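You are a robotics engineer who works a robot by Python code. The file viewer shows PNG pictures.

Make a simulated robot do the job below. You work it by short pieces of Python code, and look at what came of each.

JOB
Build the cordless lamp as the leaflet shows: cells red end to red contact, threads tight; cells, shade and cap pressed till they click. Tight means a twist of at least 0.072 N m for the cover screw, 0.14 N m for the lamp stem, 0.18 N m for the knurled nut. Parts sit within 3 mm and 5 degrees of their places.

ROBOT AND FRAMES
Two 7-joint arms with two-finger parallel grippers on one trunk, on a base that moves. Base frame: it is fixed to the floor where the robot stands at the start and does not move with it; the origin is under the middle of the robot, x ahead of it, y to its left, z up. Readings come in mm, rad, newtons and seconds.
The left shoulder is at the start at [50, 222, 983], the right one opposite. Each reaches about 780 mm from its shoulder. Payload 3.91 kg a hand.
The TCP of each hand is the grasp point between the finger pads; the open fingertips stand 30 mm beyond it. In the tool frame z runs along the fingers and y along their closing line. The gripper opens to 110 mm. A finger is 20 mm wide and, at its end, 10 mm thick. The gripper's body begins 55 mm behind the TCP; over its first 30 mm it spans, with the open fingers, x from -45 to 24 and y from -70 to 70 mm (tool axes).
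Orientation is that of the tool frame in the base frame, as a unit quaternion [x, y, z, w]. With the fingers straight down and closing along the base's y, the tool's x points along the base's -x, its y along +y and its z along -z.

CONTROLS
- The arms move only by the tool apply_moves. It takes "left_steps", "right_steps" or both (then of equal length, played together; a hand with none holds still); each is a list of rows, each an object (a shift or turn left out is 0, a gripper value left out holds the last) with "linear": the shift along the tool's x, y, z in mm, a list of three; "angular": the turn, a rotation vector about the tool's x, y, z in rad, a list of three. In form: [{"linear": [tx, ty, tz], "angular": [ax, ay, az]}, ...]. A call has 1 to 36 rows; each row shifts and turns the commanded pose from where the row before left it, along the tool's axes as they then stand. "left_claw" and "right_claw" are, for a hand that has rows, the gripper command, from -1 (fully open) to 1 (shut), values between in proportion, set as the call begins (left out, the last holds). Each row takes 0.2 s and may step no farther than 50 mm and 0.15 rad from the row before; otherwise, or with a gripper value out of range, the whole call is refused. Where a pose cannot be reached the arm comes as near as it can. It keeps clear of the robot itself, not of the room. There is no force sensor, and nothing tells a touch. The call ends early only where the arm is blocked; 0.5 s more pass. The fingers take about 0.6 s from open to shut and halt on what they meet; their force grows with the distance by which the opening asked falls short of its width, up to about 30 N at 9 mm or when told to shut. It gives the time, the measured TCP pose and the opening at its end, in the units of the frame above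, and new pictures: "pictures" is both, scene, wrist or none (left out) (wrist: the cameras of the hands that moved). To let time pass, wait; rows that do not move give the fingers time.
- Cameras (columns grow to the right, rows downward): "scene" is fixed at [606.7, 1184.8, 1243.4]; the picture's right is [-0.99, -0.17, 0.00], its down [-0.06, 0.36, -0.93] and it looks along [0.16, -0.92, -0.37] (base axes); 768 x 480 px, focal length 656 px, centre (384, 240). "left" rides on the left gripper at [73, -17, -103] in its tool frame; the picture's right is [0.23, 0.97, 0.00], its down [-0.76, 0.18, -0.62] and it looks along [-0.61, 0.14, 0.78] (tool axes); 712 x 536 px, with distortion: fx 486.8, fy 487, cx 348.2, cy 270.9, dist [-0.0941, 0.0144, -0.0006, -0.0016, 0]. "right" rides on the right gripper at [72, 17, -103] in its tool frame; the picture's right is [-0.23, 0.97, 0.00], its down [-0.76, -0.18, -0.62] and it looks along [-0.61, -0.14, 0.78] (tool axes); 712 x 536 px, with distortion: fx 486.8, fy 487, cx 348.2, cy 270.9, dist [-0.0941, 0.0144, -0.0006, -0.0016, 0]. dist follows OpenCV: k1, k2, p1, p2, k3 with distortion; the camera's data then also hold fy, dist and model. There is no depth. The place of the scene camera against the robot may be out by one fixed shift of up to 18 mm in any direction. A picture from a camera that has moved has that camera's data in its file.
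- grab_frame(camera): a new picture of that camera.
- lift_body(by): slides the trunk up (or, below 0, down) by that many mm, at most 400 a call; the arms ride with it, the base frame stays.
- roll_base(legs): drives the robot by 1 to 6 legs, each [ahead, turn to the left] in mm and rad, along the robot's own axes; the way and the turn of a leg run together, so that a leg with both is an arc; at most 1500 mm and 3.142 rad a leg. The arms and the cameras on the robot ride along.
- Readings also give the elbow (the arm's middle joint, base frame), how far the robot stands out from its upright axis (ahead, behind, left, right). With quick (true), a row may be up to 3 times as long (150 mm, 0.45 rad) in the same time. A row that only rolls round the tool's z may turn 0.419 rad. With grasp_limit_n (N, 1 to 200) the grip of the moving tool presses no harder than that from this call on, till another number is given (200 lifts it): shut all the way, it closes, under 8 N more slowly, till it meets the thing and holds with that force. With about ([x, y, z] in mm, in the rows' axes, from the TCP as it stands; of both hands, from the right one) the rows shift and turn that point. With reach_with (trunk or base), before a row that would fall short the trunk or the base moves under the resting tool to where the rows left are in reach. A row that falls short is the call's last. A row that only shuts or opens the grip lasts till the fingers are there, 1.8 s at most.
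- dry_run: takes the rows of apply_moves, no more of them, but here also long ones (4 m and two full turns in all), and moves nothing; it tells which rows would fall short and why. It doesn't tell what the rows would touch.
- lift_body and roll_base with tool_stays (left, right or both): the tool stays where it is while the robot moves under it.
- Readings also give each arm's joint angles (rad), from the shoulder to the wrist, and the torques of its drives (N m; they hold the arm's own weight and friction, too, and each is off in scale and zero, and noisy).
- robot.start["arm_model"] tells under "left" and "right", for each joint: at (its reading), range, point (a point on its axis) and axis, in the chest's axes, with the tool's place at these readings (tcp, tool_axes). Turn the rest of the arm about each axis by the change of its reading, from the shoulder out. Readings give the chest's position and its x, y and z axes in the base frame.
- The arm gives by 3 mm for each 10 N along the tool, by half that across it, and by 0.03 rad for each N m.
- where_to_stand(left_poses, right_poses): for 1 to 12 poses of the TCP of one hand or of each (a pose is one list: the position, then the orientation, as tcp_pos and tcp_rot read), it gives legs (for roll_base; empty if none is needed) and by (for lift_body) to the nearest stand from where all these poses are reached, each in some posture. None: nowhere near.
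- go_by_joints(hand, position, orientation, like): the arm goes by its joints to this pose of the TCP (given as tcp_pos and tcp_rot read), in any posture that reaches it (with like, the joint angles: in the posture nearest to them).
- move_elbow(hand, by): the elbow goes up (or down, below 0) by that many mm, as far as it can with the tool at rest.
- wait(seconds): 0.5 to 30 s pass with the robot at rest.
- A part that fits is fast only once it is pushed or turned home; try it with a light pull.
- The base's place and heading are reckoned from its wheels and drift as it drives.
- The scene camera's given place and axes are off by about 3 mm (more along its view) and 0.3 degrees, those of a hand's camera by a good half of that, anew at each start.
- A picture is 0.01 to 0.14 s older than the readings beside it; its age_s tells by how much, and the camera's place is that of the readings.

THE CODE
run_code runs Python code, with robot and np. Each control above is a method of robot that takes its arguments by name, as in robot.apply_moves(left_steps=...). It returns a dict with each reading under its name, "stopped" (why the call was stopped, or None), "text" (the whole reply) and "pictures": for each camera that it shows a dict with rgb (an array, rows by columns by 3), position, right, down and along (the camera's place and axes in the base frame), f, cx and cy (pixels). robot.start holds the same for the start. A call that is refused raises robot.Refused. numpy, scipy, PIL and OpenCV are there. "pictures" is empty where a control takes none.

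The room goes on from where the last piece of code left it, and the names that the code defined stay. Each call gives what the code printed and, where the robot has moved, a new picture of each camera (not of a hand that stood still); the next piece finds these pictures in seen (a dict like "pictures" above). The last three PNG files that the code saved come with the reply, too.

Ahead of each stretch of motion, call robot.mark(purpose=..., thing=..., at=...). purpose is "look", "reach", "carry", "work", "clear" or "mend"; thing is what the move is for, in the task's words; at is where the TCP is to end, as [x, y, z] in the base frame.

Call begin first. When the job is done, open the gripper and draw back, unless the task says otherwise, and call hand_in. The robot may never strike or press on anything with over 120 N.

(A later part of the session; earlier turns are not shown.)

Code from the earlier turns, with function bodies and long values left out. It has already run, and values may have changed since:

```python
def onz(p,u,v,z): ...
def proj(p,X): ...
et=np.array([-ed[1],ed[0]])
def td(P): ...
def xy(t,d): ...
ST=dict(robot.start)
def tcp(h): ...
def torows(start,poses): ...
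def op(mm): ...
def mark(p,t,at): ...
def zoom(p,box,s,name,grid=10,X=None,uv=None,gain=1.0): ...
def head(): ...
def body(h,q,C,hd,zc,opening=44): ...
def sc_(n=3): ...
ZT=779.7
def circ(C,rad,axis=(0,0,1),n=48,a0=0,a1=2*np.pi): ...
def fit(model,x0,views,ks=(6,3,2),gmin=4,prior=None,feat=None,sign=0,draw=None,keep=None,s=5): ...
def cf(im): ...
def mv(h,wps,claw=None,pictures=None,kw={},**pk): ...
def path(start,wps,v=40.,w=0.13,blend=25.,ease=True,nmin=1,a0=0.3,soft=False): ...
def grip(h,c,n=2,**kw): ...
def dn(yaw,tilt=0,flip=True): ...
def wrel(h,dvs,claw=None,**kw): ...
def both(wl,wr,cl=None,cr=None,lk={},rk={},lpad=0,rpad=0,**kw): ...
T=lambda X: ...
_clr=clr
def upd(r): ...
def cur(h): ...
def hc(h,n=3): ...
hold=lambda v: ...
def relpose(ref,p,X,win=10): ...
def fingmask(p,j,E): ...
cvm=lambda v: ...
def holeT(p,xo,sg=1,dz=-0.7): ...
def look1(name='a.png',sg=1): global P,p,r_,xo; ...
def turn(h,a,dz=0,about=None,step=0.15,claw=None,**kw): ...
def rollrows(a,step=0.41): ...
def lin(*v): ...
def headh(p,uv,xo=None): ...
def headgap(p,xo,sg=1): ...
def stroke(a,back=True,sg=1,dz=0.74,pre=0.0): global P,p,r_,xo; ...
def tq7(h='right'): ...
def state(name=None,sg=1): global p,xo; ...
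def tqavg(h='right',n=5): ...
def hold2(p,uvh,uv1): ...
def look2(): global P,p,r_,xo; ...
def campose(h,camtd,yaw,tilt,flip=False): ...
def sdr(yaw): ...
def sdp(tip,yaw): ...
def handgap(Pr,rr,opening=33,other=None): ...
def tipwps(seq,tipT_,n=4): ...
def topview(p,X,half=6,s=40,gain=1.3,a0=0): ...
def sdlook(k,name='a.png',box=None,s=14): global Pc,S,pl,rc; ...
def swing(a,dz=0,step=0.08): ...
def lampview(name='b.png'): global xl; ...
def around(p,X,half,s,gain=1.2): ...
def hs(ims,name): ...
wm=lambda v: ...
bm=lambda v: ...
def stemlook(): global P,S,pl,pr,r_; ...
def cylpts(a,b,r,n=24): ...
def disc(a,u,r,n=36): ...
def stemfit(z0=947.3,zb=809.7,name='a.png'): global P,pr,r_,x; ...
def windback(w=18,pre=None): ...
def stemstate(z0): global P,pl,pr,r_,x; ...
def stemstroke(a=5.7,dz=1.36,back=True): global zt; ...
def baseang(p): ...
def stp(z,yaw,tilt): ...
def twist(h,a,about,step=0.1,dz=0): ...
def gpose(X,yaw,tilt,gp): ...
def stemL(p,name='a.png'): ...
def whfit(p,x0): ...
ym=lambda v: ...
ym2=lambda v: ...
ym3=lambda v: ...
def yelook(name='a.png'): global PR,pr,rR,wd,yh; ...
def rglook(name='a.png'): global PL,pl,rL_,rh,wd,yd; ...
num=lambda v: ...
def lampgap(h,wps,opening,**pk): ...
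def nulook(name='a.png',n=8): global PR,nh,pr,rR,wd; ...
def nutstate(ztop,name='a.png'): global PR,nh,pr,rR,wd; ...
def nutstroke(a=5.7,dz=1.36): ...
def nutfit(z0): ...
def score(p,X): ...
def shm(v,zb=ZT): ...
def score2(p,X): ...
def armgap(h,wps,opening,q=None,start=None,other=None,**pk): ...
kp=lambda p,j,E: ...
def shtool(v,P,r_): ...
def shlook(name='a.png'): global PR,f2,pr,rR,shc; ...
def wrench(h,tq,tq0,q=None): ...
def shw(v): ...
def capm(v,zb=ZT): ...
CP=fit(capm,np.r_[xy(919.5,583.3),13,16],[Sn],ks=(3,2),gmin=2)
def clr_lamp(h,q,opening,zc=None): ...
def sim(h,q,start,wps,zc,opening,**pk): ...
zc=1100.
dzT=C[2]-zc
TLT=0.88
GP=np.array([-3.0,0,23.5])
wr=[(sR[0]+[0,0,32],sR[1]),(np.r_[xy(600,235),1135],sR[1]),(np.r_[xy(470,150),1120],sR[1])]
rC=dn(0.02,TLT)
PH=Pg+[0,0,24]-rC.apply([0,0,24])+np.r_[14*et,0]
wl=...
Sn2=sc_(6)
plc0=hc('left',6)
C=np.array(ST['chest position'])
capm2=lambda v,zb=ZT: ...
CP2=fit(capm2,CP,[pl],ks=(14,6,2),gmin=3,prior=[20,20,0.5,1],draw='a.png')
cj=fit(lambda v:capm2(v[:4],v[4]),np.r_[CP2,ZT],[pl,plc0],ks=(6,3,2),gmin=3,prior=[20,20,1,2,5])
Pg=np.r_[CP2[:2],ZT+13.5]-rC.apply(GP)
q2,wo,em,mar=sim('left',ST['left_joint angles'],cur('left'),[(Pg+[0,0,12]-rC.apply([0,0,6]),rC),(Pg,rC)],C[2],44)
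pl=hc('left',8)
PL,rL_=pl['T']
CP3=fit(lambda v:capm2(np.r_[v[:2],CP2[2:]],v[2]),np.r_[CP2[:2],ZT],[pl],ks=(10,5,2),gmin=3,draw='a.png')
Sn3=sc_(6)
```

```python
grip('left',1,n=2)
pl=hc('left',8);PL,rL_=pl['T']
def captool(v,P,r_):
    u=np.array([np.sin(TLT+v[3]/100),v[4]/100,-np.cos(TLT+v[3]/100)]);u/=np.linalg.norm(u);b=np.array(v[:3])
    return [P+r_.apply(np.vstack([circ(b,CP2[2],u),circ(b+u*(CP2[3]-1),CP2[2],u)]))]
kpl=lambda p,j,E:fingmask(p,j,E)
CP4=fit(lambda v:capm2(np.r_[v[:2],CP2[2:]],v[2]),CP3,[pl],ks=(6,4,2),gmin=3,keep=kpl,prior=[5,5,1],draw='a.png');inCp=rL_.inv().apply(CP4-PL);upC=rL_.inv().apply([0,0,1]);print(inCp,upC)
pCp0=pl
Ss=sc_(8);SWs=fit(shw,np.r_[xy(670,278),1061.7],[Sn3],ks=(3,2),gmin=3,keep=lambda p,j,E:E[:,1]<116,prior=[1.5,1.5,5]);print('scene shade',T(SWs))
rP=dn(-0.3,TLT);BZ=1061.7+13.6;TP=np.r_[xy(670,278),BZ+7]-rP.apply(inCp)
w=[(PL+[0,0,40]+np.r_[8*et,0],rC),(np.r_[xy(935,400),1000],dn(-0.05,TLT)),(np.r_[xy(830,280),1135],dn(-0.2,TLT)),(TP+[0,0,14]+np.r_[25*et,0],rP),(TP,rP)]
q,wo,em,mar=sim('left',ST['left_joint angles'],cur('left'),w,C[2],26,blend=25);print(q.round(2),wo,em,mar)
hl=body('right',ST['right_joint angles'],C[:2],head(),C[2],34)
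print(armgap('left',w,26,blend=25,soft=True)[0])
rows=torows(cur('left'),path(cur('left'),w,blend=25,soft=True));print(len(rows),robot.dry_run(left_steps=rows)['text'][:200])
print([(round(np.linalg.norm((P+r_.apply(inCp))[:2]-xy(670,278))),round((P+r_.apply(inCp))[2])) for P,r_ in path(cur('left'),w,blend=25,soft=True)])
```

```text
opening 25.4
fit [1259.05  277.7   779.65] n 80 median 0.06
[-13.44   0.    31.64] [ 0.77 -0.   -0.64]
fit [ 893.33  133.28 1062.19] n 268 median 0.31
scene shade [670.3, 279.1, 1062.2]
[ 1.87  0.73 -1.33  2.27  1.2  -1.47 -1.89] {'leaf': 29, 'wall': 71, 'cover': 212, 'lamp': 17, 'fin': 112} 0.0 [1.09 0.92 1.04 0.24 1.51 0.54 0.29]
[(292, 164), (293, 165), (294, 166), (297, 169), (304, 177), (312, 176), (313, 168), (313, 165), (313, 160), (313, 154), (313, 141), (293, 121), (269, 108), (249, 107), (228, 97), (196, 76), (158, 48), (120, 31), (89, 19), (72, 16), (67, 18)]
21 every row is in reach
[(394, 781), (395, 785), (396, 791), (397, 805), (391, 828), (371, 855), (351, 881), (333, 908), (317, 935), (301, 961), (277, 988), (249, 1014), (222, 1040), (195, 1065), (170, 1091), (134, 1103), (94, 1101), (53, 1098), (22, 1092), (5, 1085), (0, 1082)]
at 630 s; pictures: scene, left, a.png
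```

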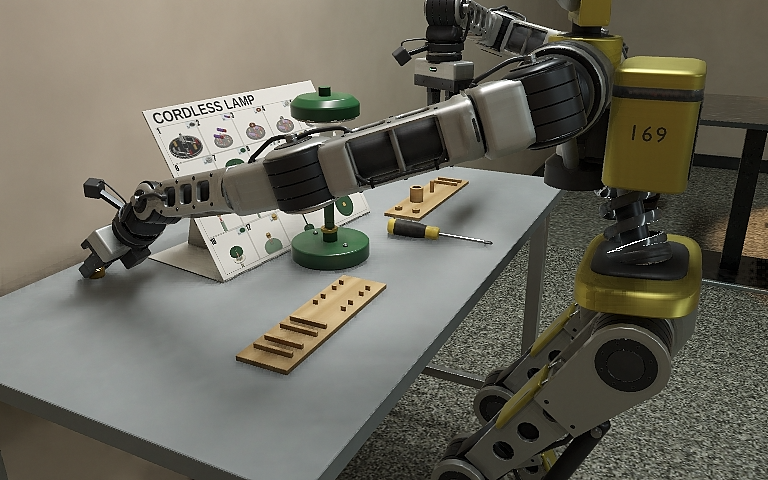

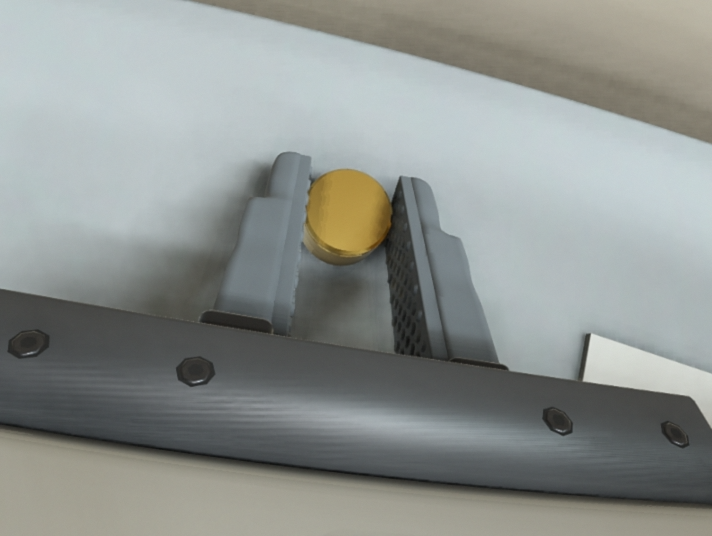

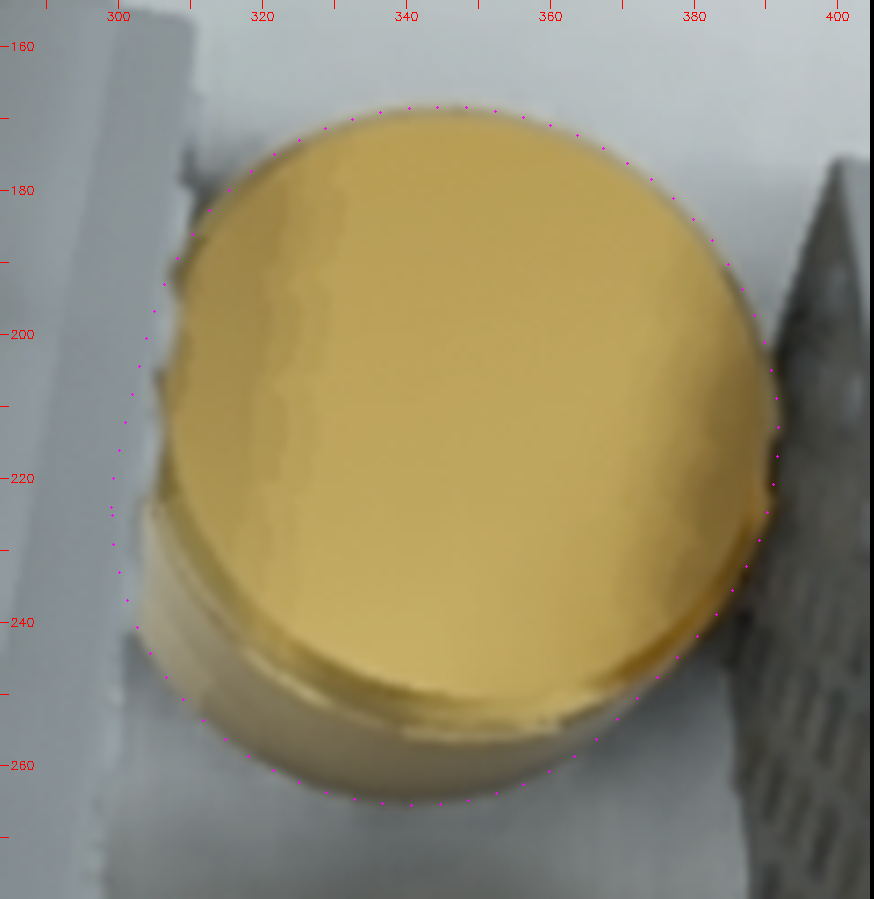

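```python
w[2]=(w[2][0]+[0,0,8],w[2][1]);w[3]=(w[3][0]+[0,0,5],w[3][1])
mark('carry','cap',TP)
mv('left',w,1,blend=25,soft=True)
print(ST['left_opening'],ST['left_joint angles'],ST['left_joint torques'],ST['chest position'])
def cplook(name='a.png',sw0=None):
    global pl,PL,rL_,cpb,swl,cf
    pl=hc('left',8);PL,rL_=pl['T']
    cf=fit(lambda v:[PL+rL_.apply(np.vstack([circ(v,CP2[2],upC),circ(v+upC*(CP2[3]-1),CP2[2],upC)]))],inCp,[pl],ks=(5,3,2),gmin=3,keep=kpl,prior=[1,1,1])
    cpb=PL+rL_.apply(cf)
    swl=fit(lambda v:shw(v)[:1],np.r_[xy(670,278),1061.9] if sw0 is None else sw0,[pl],ks=(12,5,2),gmin=3,keep=lambda p,j,E:fingmask(p,j,E)&(E[:,1]>4))
    print('cap bottom',T(cpb),'shade top',T(swl),'diff td',(td(cpb)-td(swl)).round(2),'dz',round(cpb[2]-swl[2],2),'tilt',(rL_.apply(upC)).round(3),ST['left_opening'],ST['left_joint torques'])
    zoom(pl,(150,20,560,350),2.4,name,gain=1.2,X=np.vstack([circ(swl-[0,0,13.3],57.57,n=40),circ(swl,44.96,n=30),circ(swl+[0,0,13.6],10.2,n=12),PL+rL_.apply(circ(cf+upC*16.2,13.47,upC,n=16))]))
cplook()
Sn4=sc_(8);zoom(Sn4,(285,45,375,125),10,'b.png',gain=1.3)
```

```text
25.4 [1.874, 0.728, -1.333, 2.265, 1.199, -1.463, -1.899] [8.46, -0.43, 3.95, -3.02, -0.73, 0.21, 0.14] [457.2, 183.0, 1099.7]
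fit [-13.28  -0.11  31.46] n 72 median 0.16
fit [ 891.79  132.51 1062.64] n 212 median 0.13
cap bottom [669.6, 277.6, 1083.2] shade top [669.1, 277.9, 1062.6] diff td [ 0.54 -0.26] dz 20.54 tilt [0. 0. 1.] 25.4 [8.46, -0.43, 3.95, -3.02, -0.73, 0.21, 0.14]
at 635 s; pictures: scene, left, a.png, b.png
```

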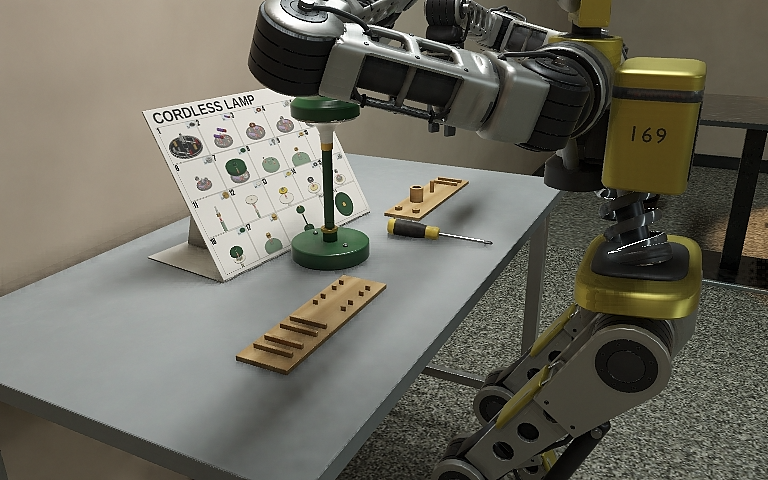

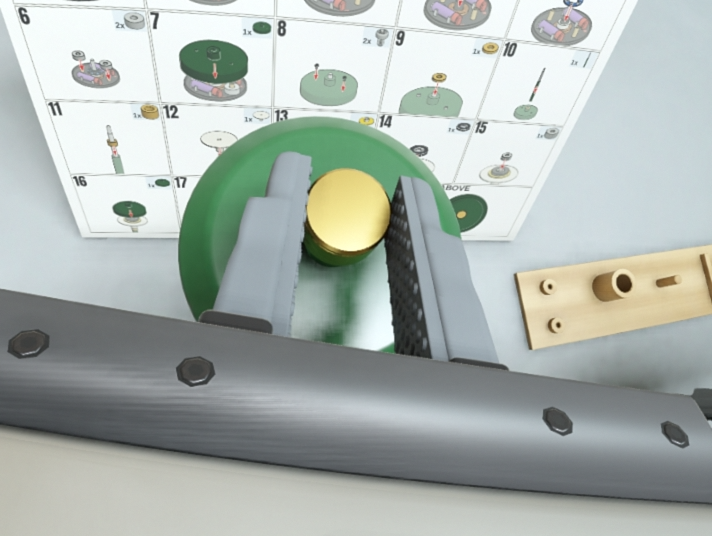

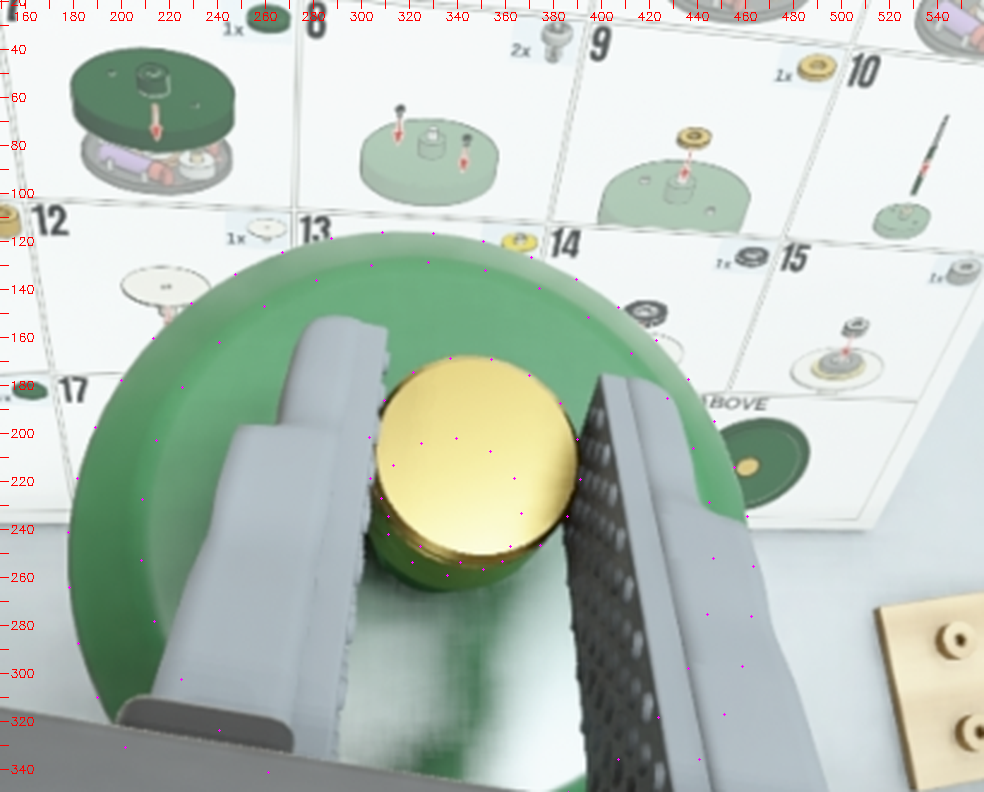

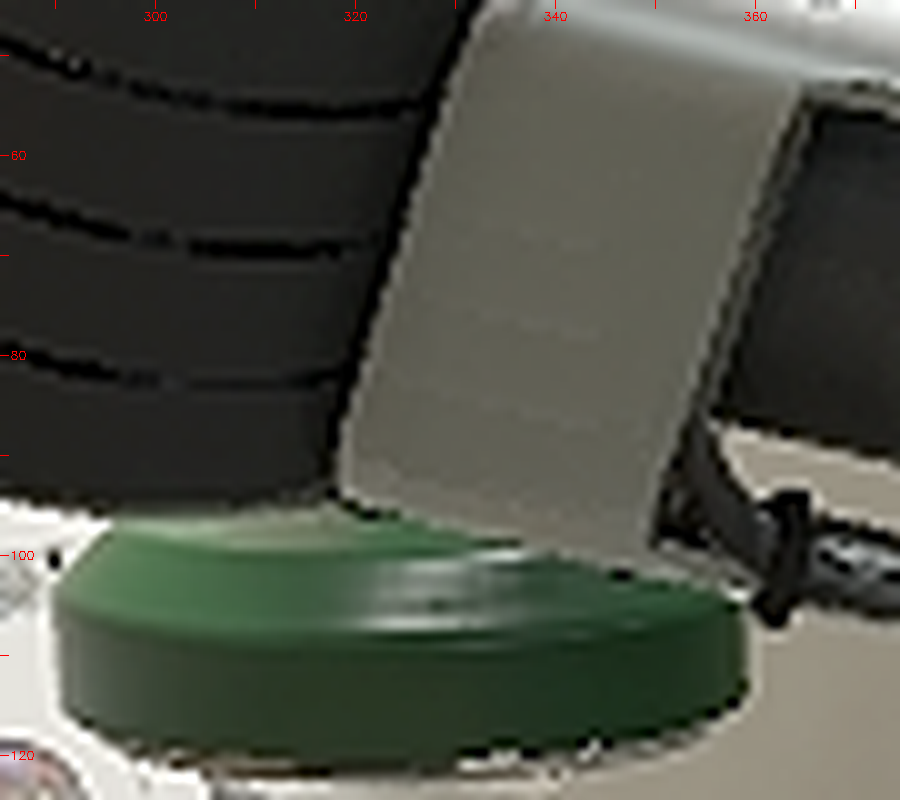

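```python
tl0=np.array(ST['left_joint torques']);dz0=cpb[2]-swl[2];d=np.r_[swl[:2]-cpb[:2],-10.0]
mark('carry','cap',PL+d)
wrel('left',[[d[0],d[1],-4],[0,0,-3.5],[0,0,-2.5]],1)
cplook(sw0=swl);print(wrench('left',ST['left_joint torques'],tl0)[0])
```

```text
fit [-12.85  -0.55  30.57] n 75 median 0.38
fit [ 892.33  133.52 1062.1 ] n 254 median 0.14
cap bottom [671.1, 277.1, 1073.3] shade top [670.2, 278.1, 1062.1] diff td [ 0.93 -1.  ] dz 11.22 tilt [0. 0. 1.] 25.4 [8.13, -0.41, 4.03, -2.54, -0.75, 0.25, 0.18]
[-0.6  0.1  0. ]
at 636 s; pictures: scene, left, a.png
```

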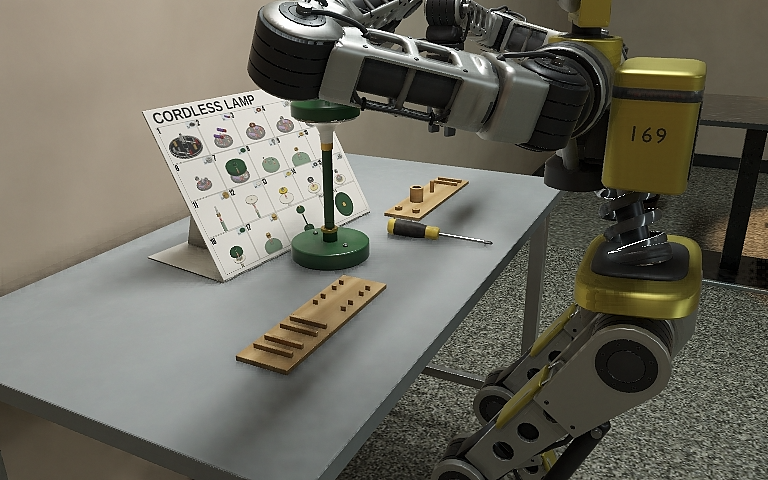

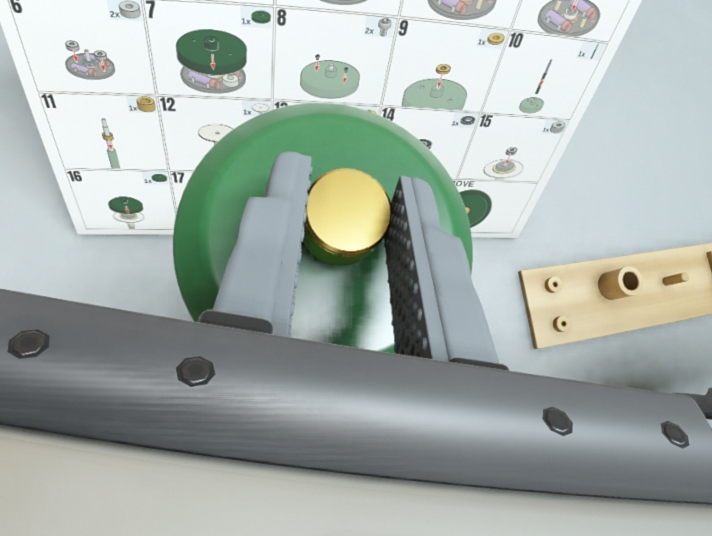

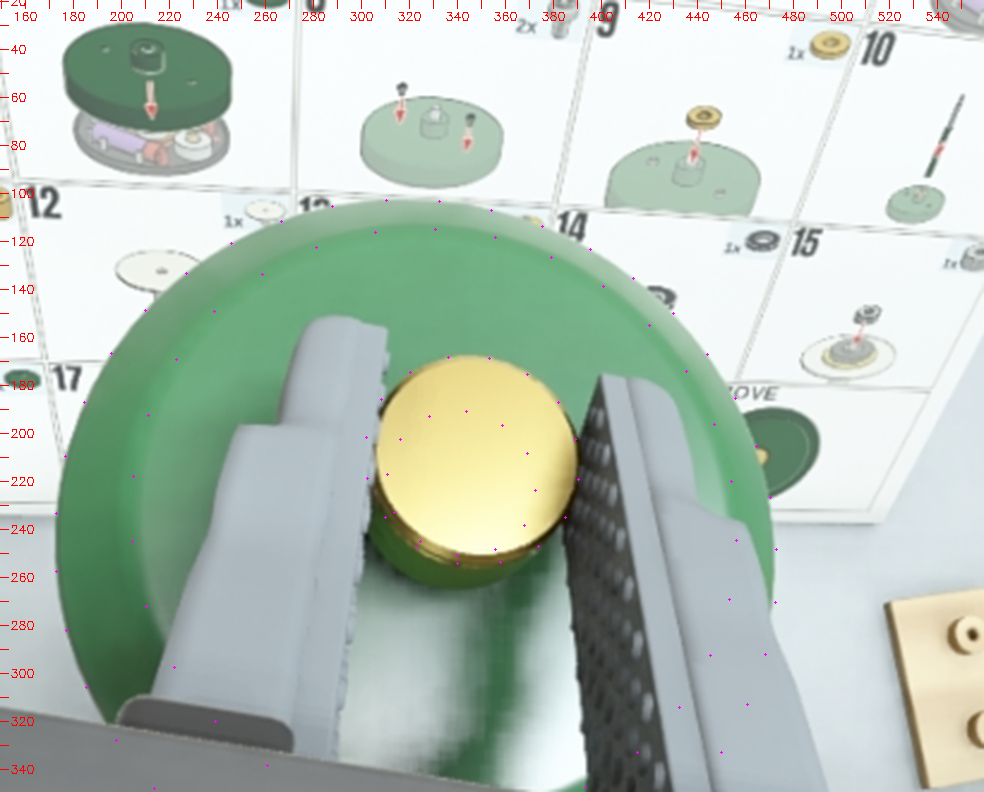

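```python
inCp=np.array([-13.35,-0.05,31.55])
def cplook2(name='a.png'):
    global pl,PL,rL_,cpb,swl
    pl=hc('left',8);PL,rL_=pl['T'];cpb=PL+rL_.apply(inCp)
    swl=fit(lambda v:shw(v)[:1],swl,[pl],ks=(10,5,2),gmin=3,keep=lambda p,j,E:fingmask(p,j,E)&(E[:,1]>4))
    print('cap bottom',T(cpb),'shade top',T(swl),'diff',(td(cpb)-td(swl)).round(2),'dz',round(cpb[2]-swl[2],2),ST['left_opening'],'F',wrench('left',ST['left_joint torques'],tl0)[0])
    return zoom(pl,(280,140,420,290),5,name,gain=1.2,X=PL+rL_.apply(np.vstack([circ(inCp+upC*16.2,13.47,upC,n=24),circ(inCp,13.47,upC,n=24)])))
cplook2(None)
tl0=(tl0+np.array(ST['left_joint torques']))/2
d=(swl[:2]-cpb[:2])*0.7
for st in(6,4.5):
    mark('carry','cap',PL+[0,0,-st]);wrel('left',[[d[0],d[1],-st/2],[0,0,-st/2]],1);cplook2();d=np.zeros(2)
    if wrench('left',ST['left_joint torques'],tl0)[0][2]<-3:break
```

```text
fit [ 892.33  133.52 1062.09] n 254 median 0.14
cap bottom [670.5, 277.3, 1072.3] shade top [670.2, 278.1, 1062.1] diff [ 0.32 -0.73] dz 10.22 25.4 F [-0.6  0.1  0. ]
fit [ 892.64  132.3  1061.85] n 269 median 0.18
cap bottom [669.8, 278.3, 1066.5] shade top [669.1, 278.7, 1061.9] diff [ 0.72 -0.41] dz 4.66 25.4 F [-0.3 -0.   0.4]
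fit [ 893.1   132.46 1062.06] n 277 median 0.19
cap bottom [670.1, 278.8, 1065.0] shade top [669.4, 279.1, 1062.1] diff [ 0.64 -0.28] dz 2.98 25.4 F [-0.2 -0.  -2. ]
at 637 s; pictures: scene, left, a.png
```

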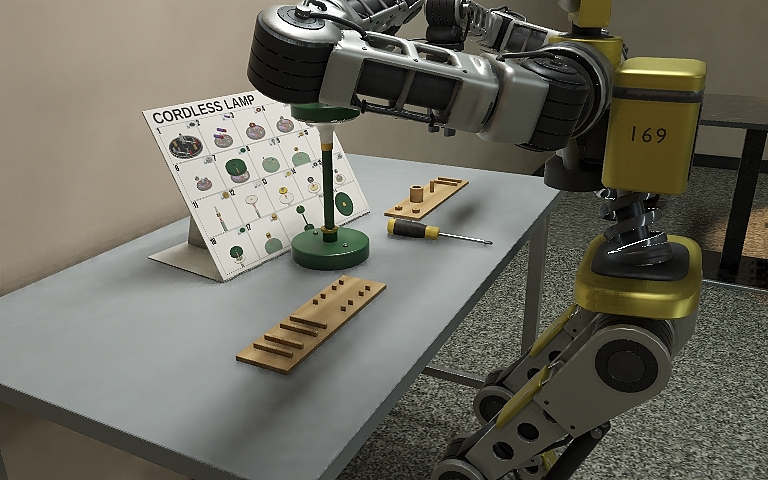

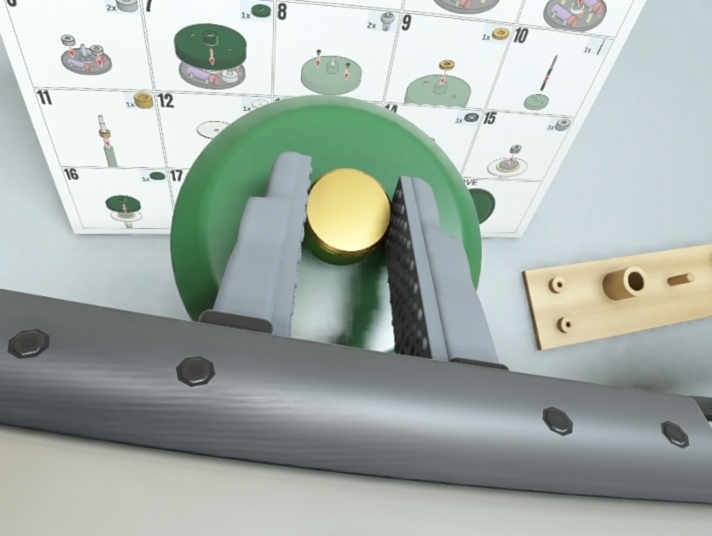

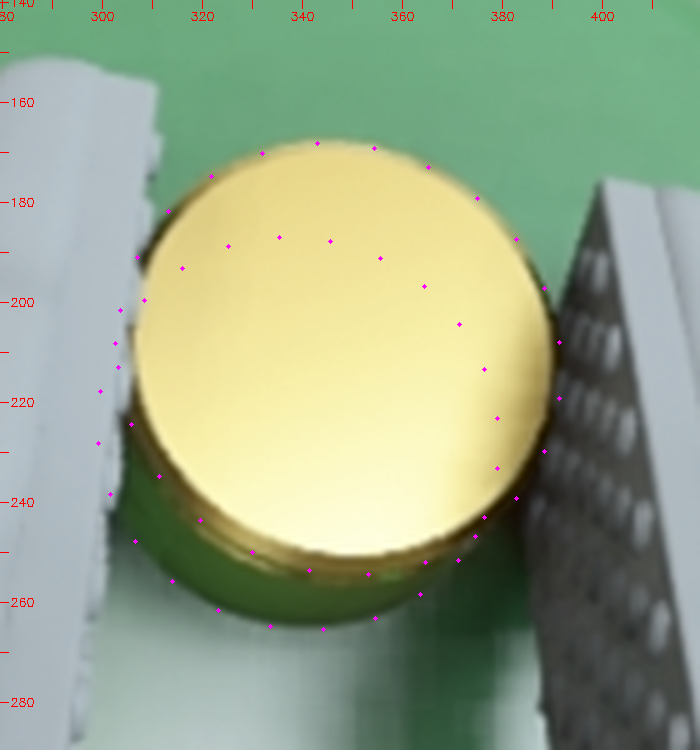

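```python
fw=rP.apply([0,0,1]);fw[2]=0;fw/=np.linalg.norm(fw);pressed=0
for i in range(3):
    z0=cpb[2]-swl[2];mark('work','cap',PL+[0,0,-3])
    wrel('left',[fw*0.25+[0,0,-1.5]]*2,1);pressed+=3;cplook2()
    if z0-(cpb[2]-swl[2])>1.6:break
```

```text
fit [ 892.17  132.25 1061.74] n 275 median 0.2
cap bottom [669.5, 278.1, 1064.5] shade top [668.9, 278.3, 1061.7] diff [ 0.53 -0.19] dz 2.81 25.4 F [-0.5 -0.  -5.1]
fit [ 892.45  132.52 1061.81] n 278 median 0.2
cap bottom [669.9, 278.0, 1063.6] shade top [669.3, 278.5, 1061.8] diff [ 0.64 -0.44] dz 1.76 25.8 F [-0.7  1.  -7.8]
fit [ 892.85  132.57 1061.3 ] n 277 median 0.19
cap bottom [670.0, 278.6, 1063.0] shade top [669.5, 278.8, 1061.3] diff [ 0.51 -0.23] dz 1.75 25.9 F [ -0.6  -1.  -13.5]
at 639 s; pictures: scene, a.png
```

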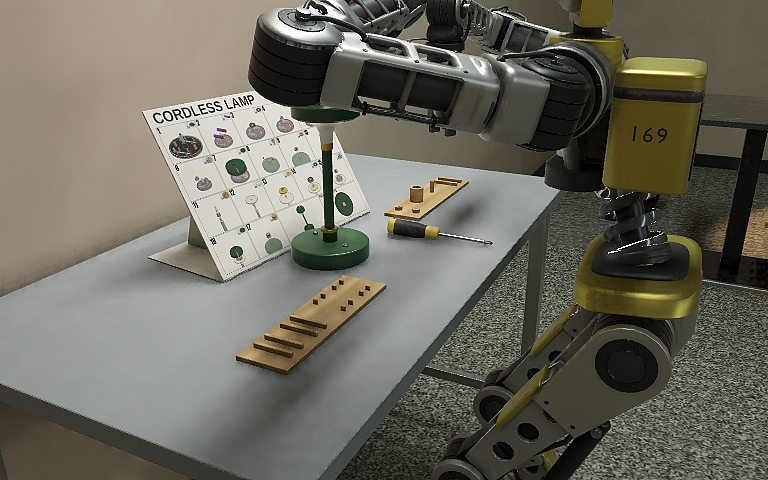

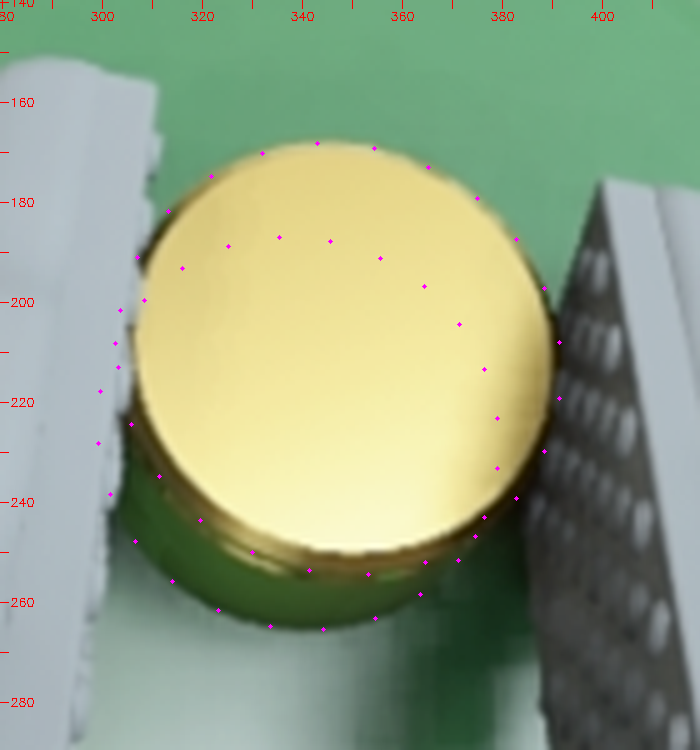

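```python
mark('work','cap',PL+[0,0,-1])
wrel('left',[fw*0.25+[0,0,-1.5]]*2,1);pressed+=3;cplook2('b.png');pPress=pl;zP=cpb[2]-swl[2]
mark('work','cap',PL+[0,0,1])
wrel('left',[-fw*0.8+[0,0,5],-fw*0.8+[0,0,5],-fw*0.6+[0,0,4]],1);cplook2()
```

```text
fit [ 893.04  132.51 1061.25] n 280 median 0.2
cap bottom [669.9, 278.8, 1063.0] shade top [669.5, 279.0, 1061.2] diff [ 0.43 -0.23] dz 1.74 25.6 F [ -0.5  -1.  -16.8]
fit [ 892.06  132.74 1061.05] n 280 median 0.18
cap bottom [669.9, 277.6, 1062.8] shade top [669.4, 278.0, 1061.1] diff [ 0.55 -0.45] dz 1.73 25.6 F [-0.1  0.7  3.7]
at 640 s; pictures: scene, b.png, a.png
```

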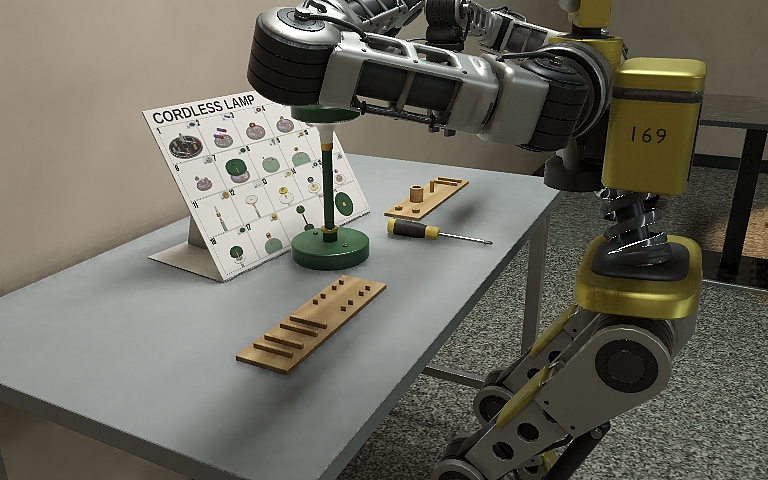

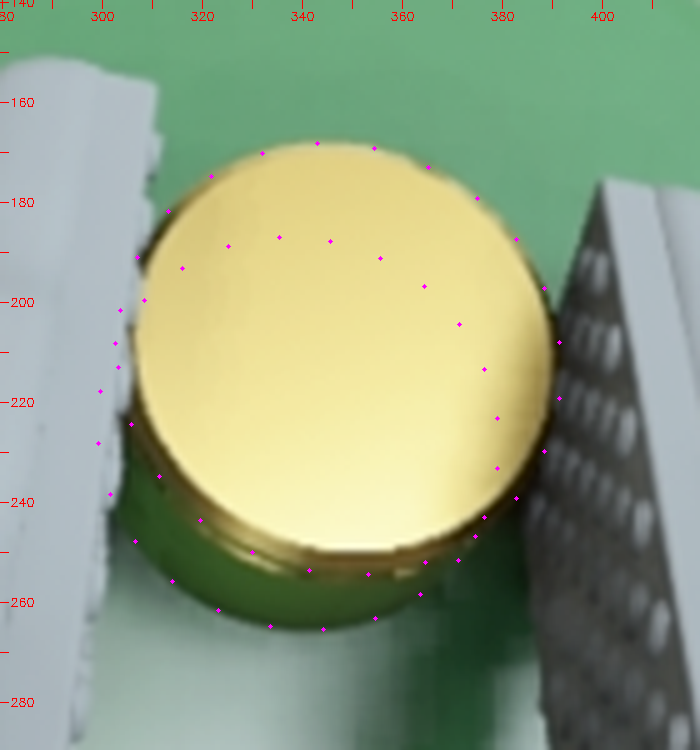

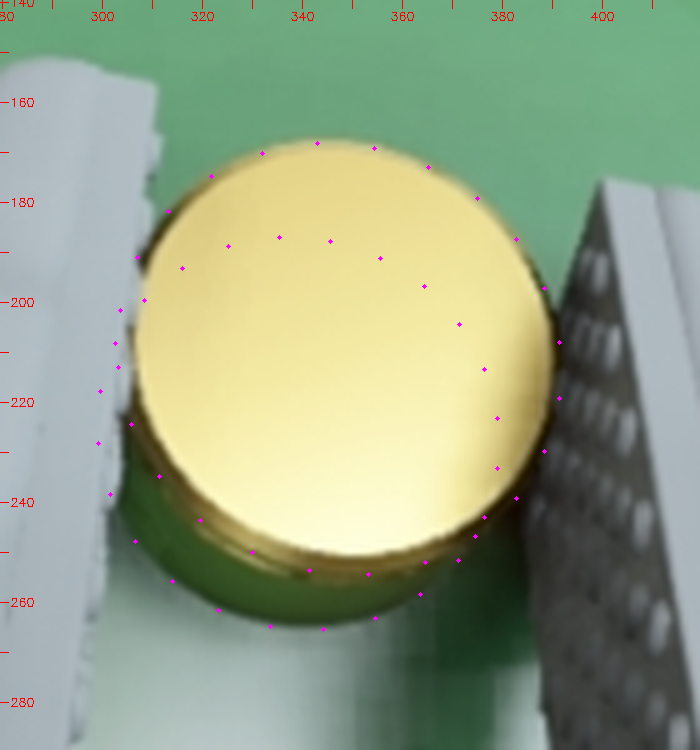

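```python
mark('work','cap',PL+[0,0,1])
wrel('left',[-fw*0.3+[0,0,2.2]],1);cplook2()
```

```text
fit [ 892.46  131.84 1061.76] n 266 median 0.17
cap bottom [669.0, 277.7, 1067.3] shade top [668.6, 278.7, 1061.8] diff [ 0.33 -0.95] dz 5.59 25.8 F [-1.1  0.7  0.1]
at 641 s; pictures: scene, left, a.png
```

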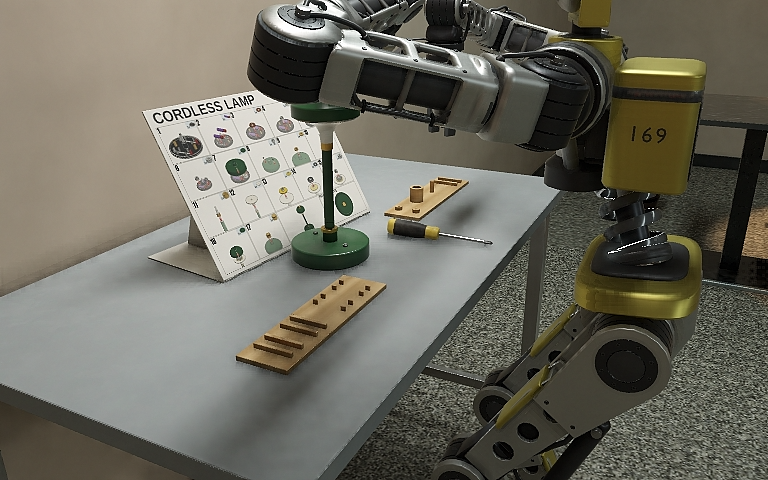

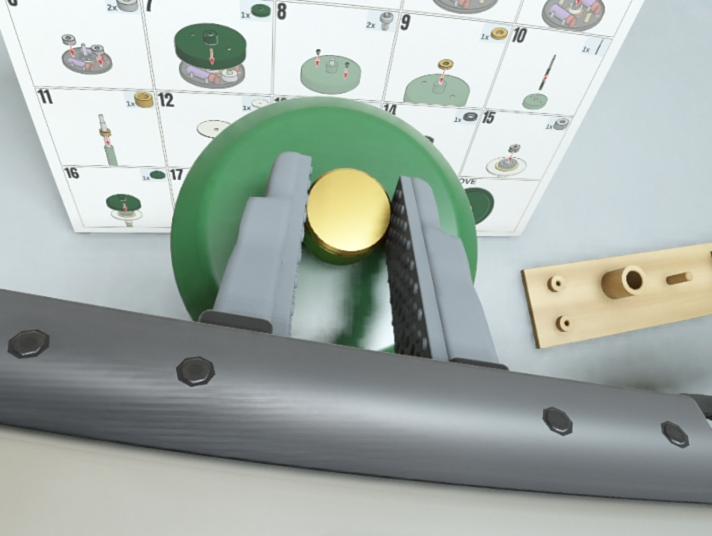

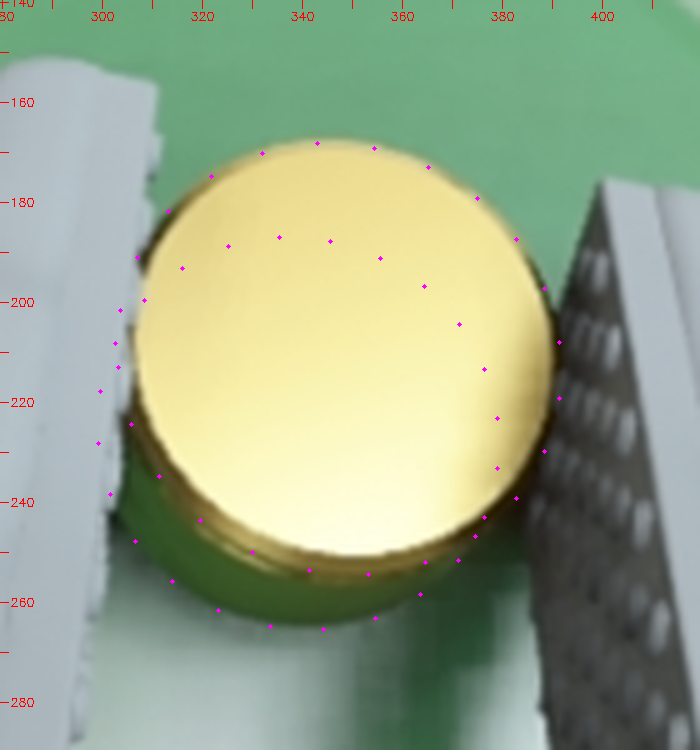

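```python
pFree=pl
d=(swl[:2]-cpb[:2])*0.5
mark('mend','cap',PL+[0,0,12.5])
wrel('left',[[0,0,4],[0,0,5],[d[0],d[1],3.5]],1);cplook2()
# in-hand check: top face of the cap in several pictures
for nm,p in(('table',pCp0),('pressed',pPress),('freed',pFree),('now',pl)):
    P_,r_=p['T'];c0=inCp+upC*16.6
    print(nm,end=' ');x=fit(lambda v:[P_+r_.apply(circ(np.array(v[:3]),13.2,upC))],c0,[p],ks=(3,2),gmin=3,keep=lambda p,j,E:(E[:,1]<200)&(E[:,0]>313)&(E[:,0]<385),prior=[3,3,3])
```

```text
fit [ 893.15  131.86 1061.22] n 224 median 0.14
cap bottom [669.2, 278.6, 1078.8] shade top [668.9, 279.3, 1061.2] diff [ 0.34 -0.77] dz 17.6 25.8 F [-0.9  0.9  1.2]
table fit [-0.32 -0.18 20.72] n 44 median 0.09
pressed fit [-6.15  1.34 32.66] n 47 median 0.26
freed fit [-6.85  1.59 34.43] n 47 median 0.26
now fit [-5.85  1.45 32.46] n 47 median 0.23
at 642 s; pictures: scene, left, a.png
```

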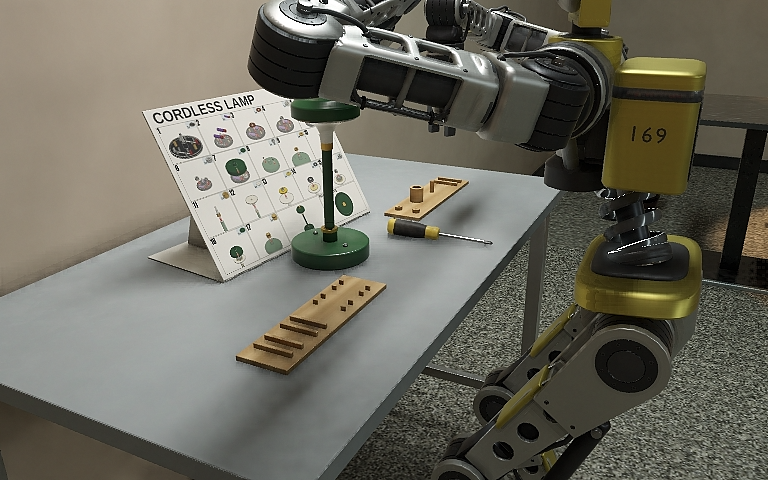

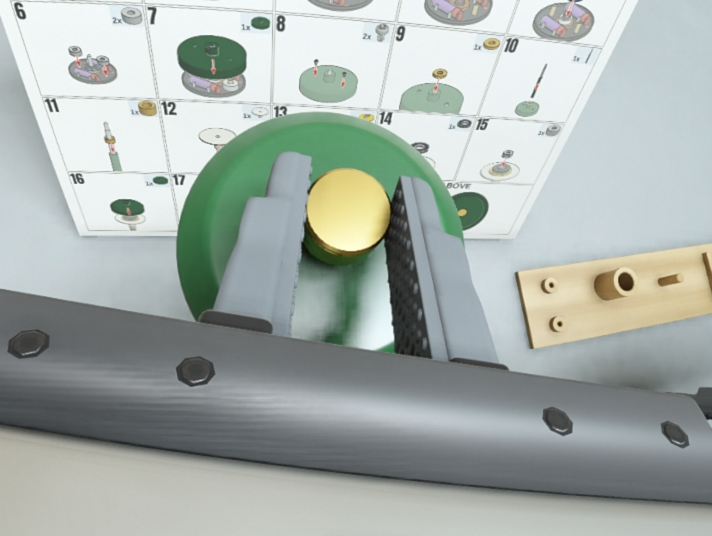

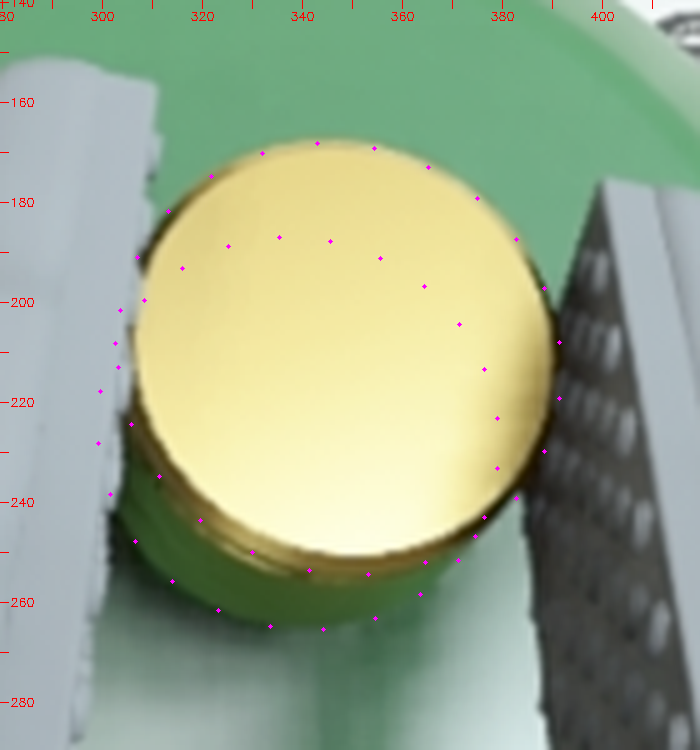

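```python
d=(swl[:2]-cpb[:2])*0.7;dd=cpb[2]-swl[2]-3.0
mark('mend','cap',PL+[0,0,-dd])
wrel('left',[[d[0],d[1],-2.5],[0,0,-(dd-2.5)*0.4],[0,0,-(dd-2.5)*0.35],[0,0,-(dd-2.5)*0.25]],1);cplook2(None)
pressed=0
for st in(3.5,3.5,5,4):
    mark('work','cap',PL+[0,0,-1])
    wrel('left',[fw*0.08*st+[0,0,-st/2]]*2,1);pressed+=st;cplook2()
    F=wrench('left',ST['left_joint torques'],tl0)[0]
    if F[2]<-19 or np.hypot(*F[:2])>4:break
print(pressed)
```

```text
fit [ 892.07  131.87 1061.23] n 273 median 0.2
cap bottom [668.8, 277.9, 1064.2] shade top [668.5, 278.3, 1061.2] diff [ 0.22 -0.41] dz 2.99 25.8 F [-0.2 -0.5  0.1]
fit [ 891.82  132.15 1061.32] n 271 median 0.19
cap bottom [668.9, 277.6, 1064.1] shade top [668.7, 278.0, 1061.3] diff [ 0.11 -0.38] dz 2.81 25.8 F [-0.5 -1.1 -3.8]
fit [ 892.61  131.36 1060.91] n 278 median 0.17
cap bottom [668.7, 278.6, 1062.6] shade top [668.2, 279.0, 1060.9] diff [ 0.5  -0.41] dz 1.69 25.7 F [-0.2 -0.8 -6.9]
fit [ 893.09  131.02 1060.72] n 281 median 0.2
cap bottom [668.5, 279.3, 1062.3] shade top [668.0, 279.5, 1060.7] diff [ 0.42 -0.24] dz 1.57 25.6 F [ -1.   -1.  -15.1]
fit [ 893.75  131.83 1061.67] n 279 median 0.2
cap bottom [669.4, 279.8, 1062.5] shade top [669.0, 279.9, 1061.7] diff [ 0.38 -0.07] dz 0.82 25.6 F [ -2.1  -0.3 -19. ]
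16.0
at 646 s; pictures: scene, left, a.png
```

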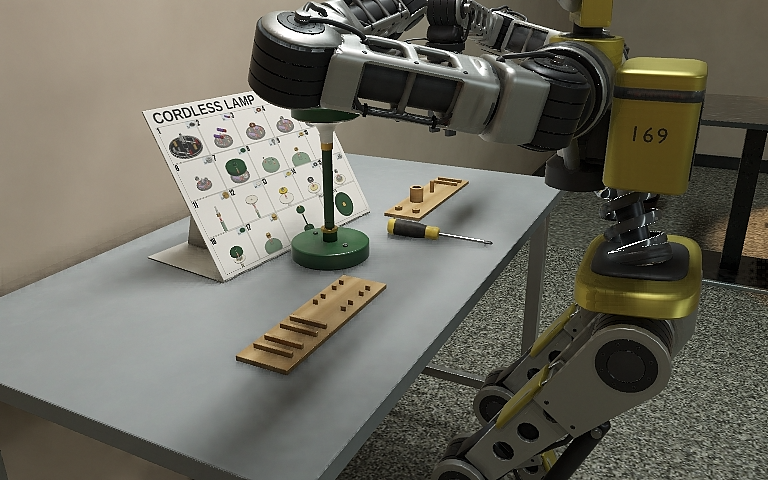

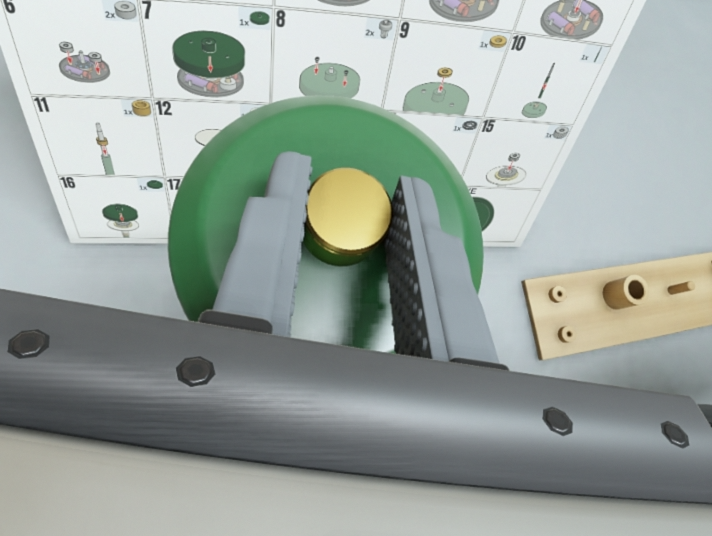

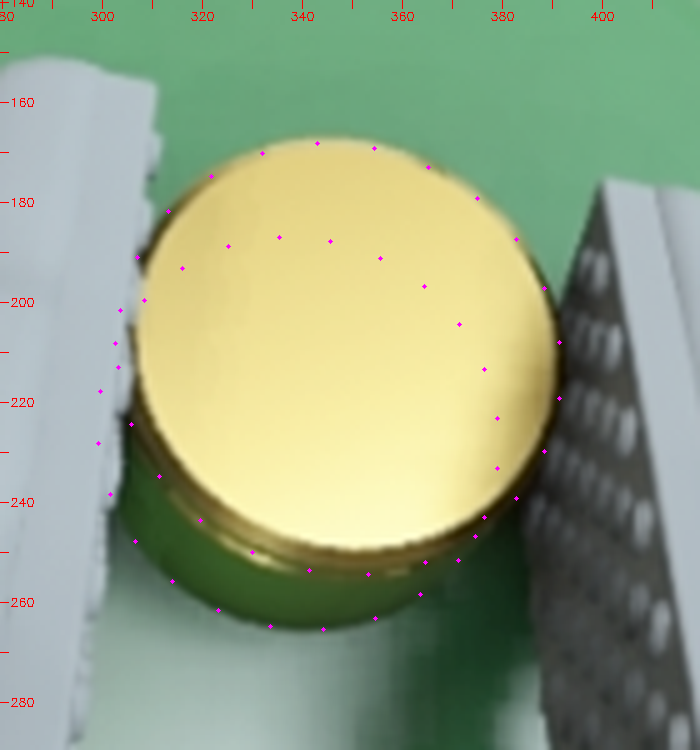

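```python
mark('work','cap',PL+[0,0,0.5])
wrel('left',[-fw*0.9+[0,0,4.6],-fw*0.9+[0,0,4.6],-fw*0.7+[0,0,3.8]],1);cplook2()
print(ST['left_joint torques'],tl0)
```

```text
fit [ 893.1   132.71 1061.52] n 284 median 0.2
cap bottom [670.1, 278.7, 1062.2] shade top [669.7, 279.0, 1061.5] diff [ 0.46 -0.39] dz 0.72 25.6 F [-2.6  0.6 -0.5]
[8.37, -1.41, 3.92, -2.29, -0.25, 0.26, 0.11] [ 8.3  -0.42  3.99 -2.78 -0.74  0.23  0.16]
at 647 s; pictures: scene, a.png
```

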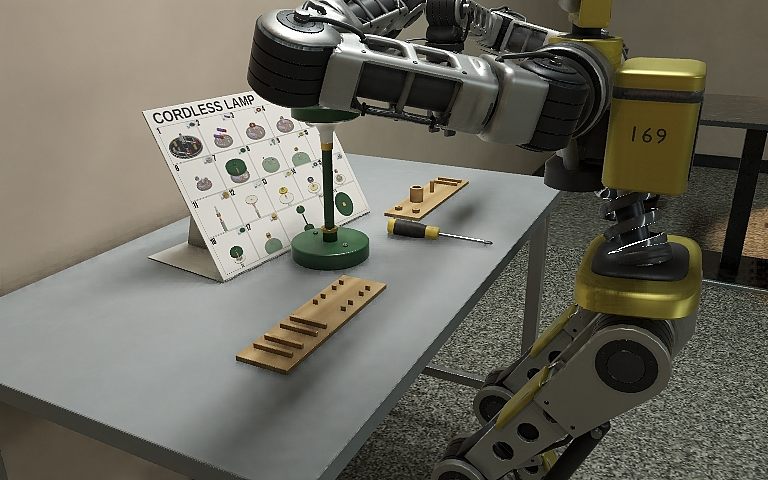

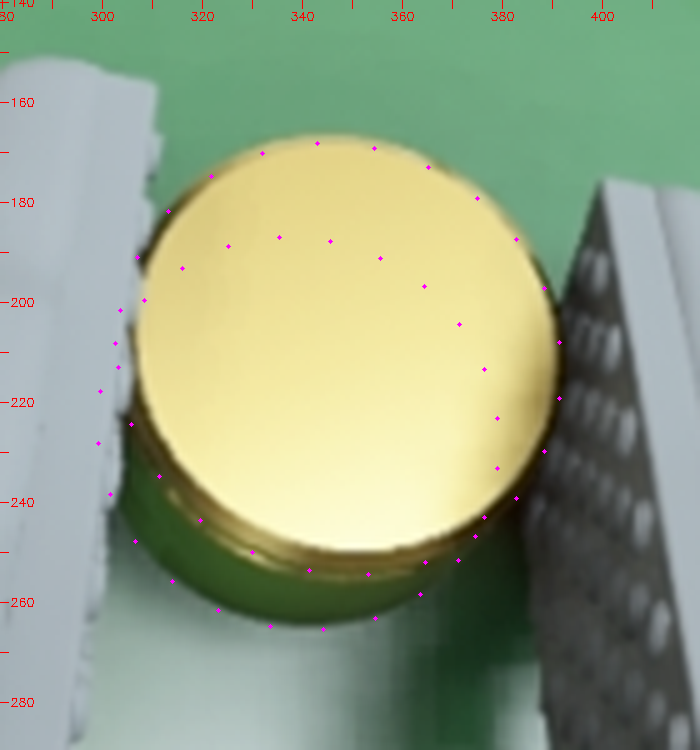

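```python
mark('work','cap',PL+[0,0,0.5])
wrel('left',[[0.5,-0.1,1.6]],1);cplook2()
print(ST['left_joint torques'],tl0)
```

```text
fit [ 892.9   131.7  1062.01] n 287 median 0.19
cap bottom [669.1, 278.7, 1062.8] shade top [668.6, 279.2, 1062.0] diff [ 0.44 -0.45] dz 0.8 25.6 F [-0.1 -1.4  2.4]
[9.06, -0.79, 5.12, -3.38, -0.94, 0.59, 0.1] [ 8.3  -0.42  3.99 -2.78 -0.74  0.23  0.16]
at 648 s; pictures: scene, a.png
```

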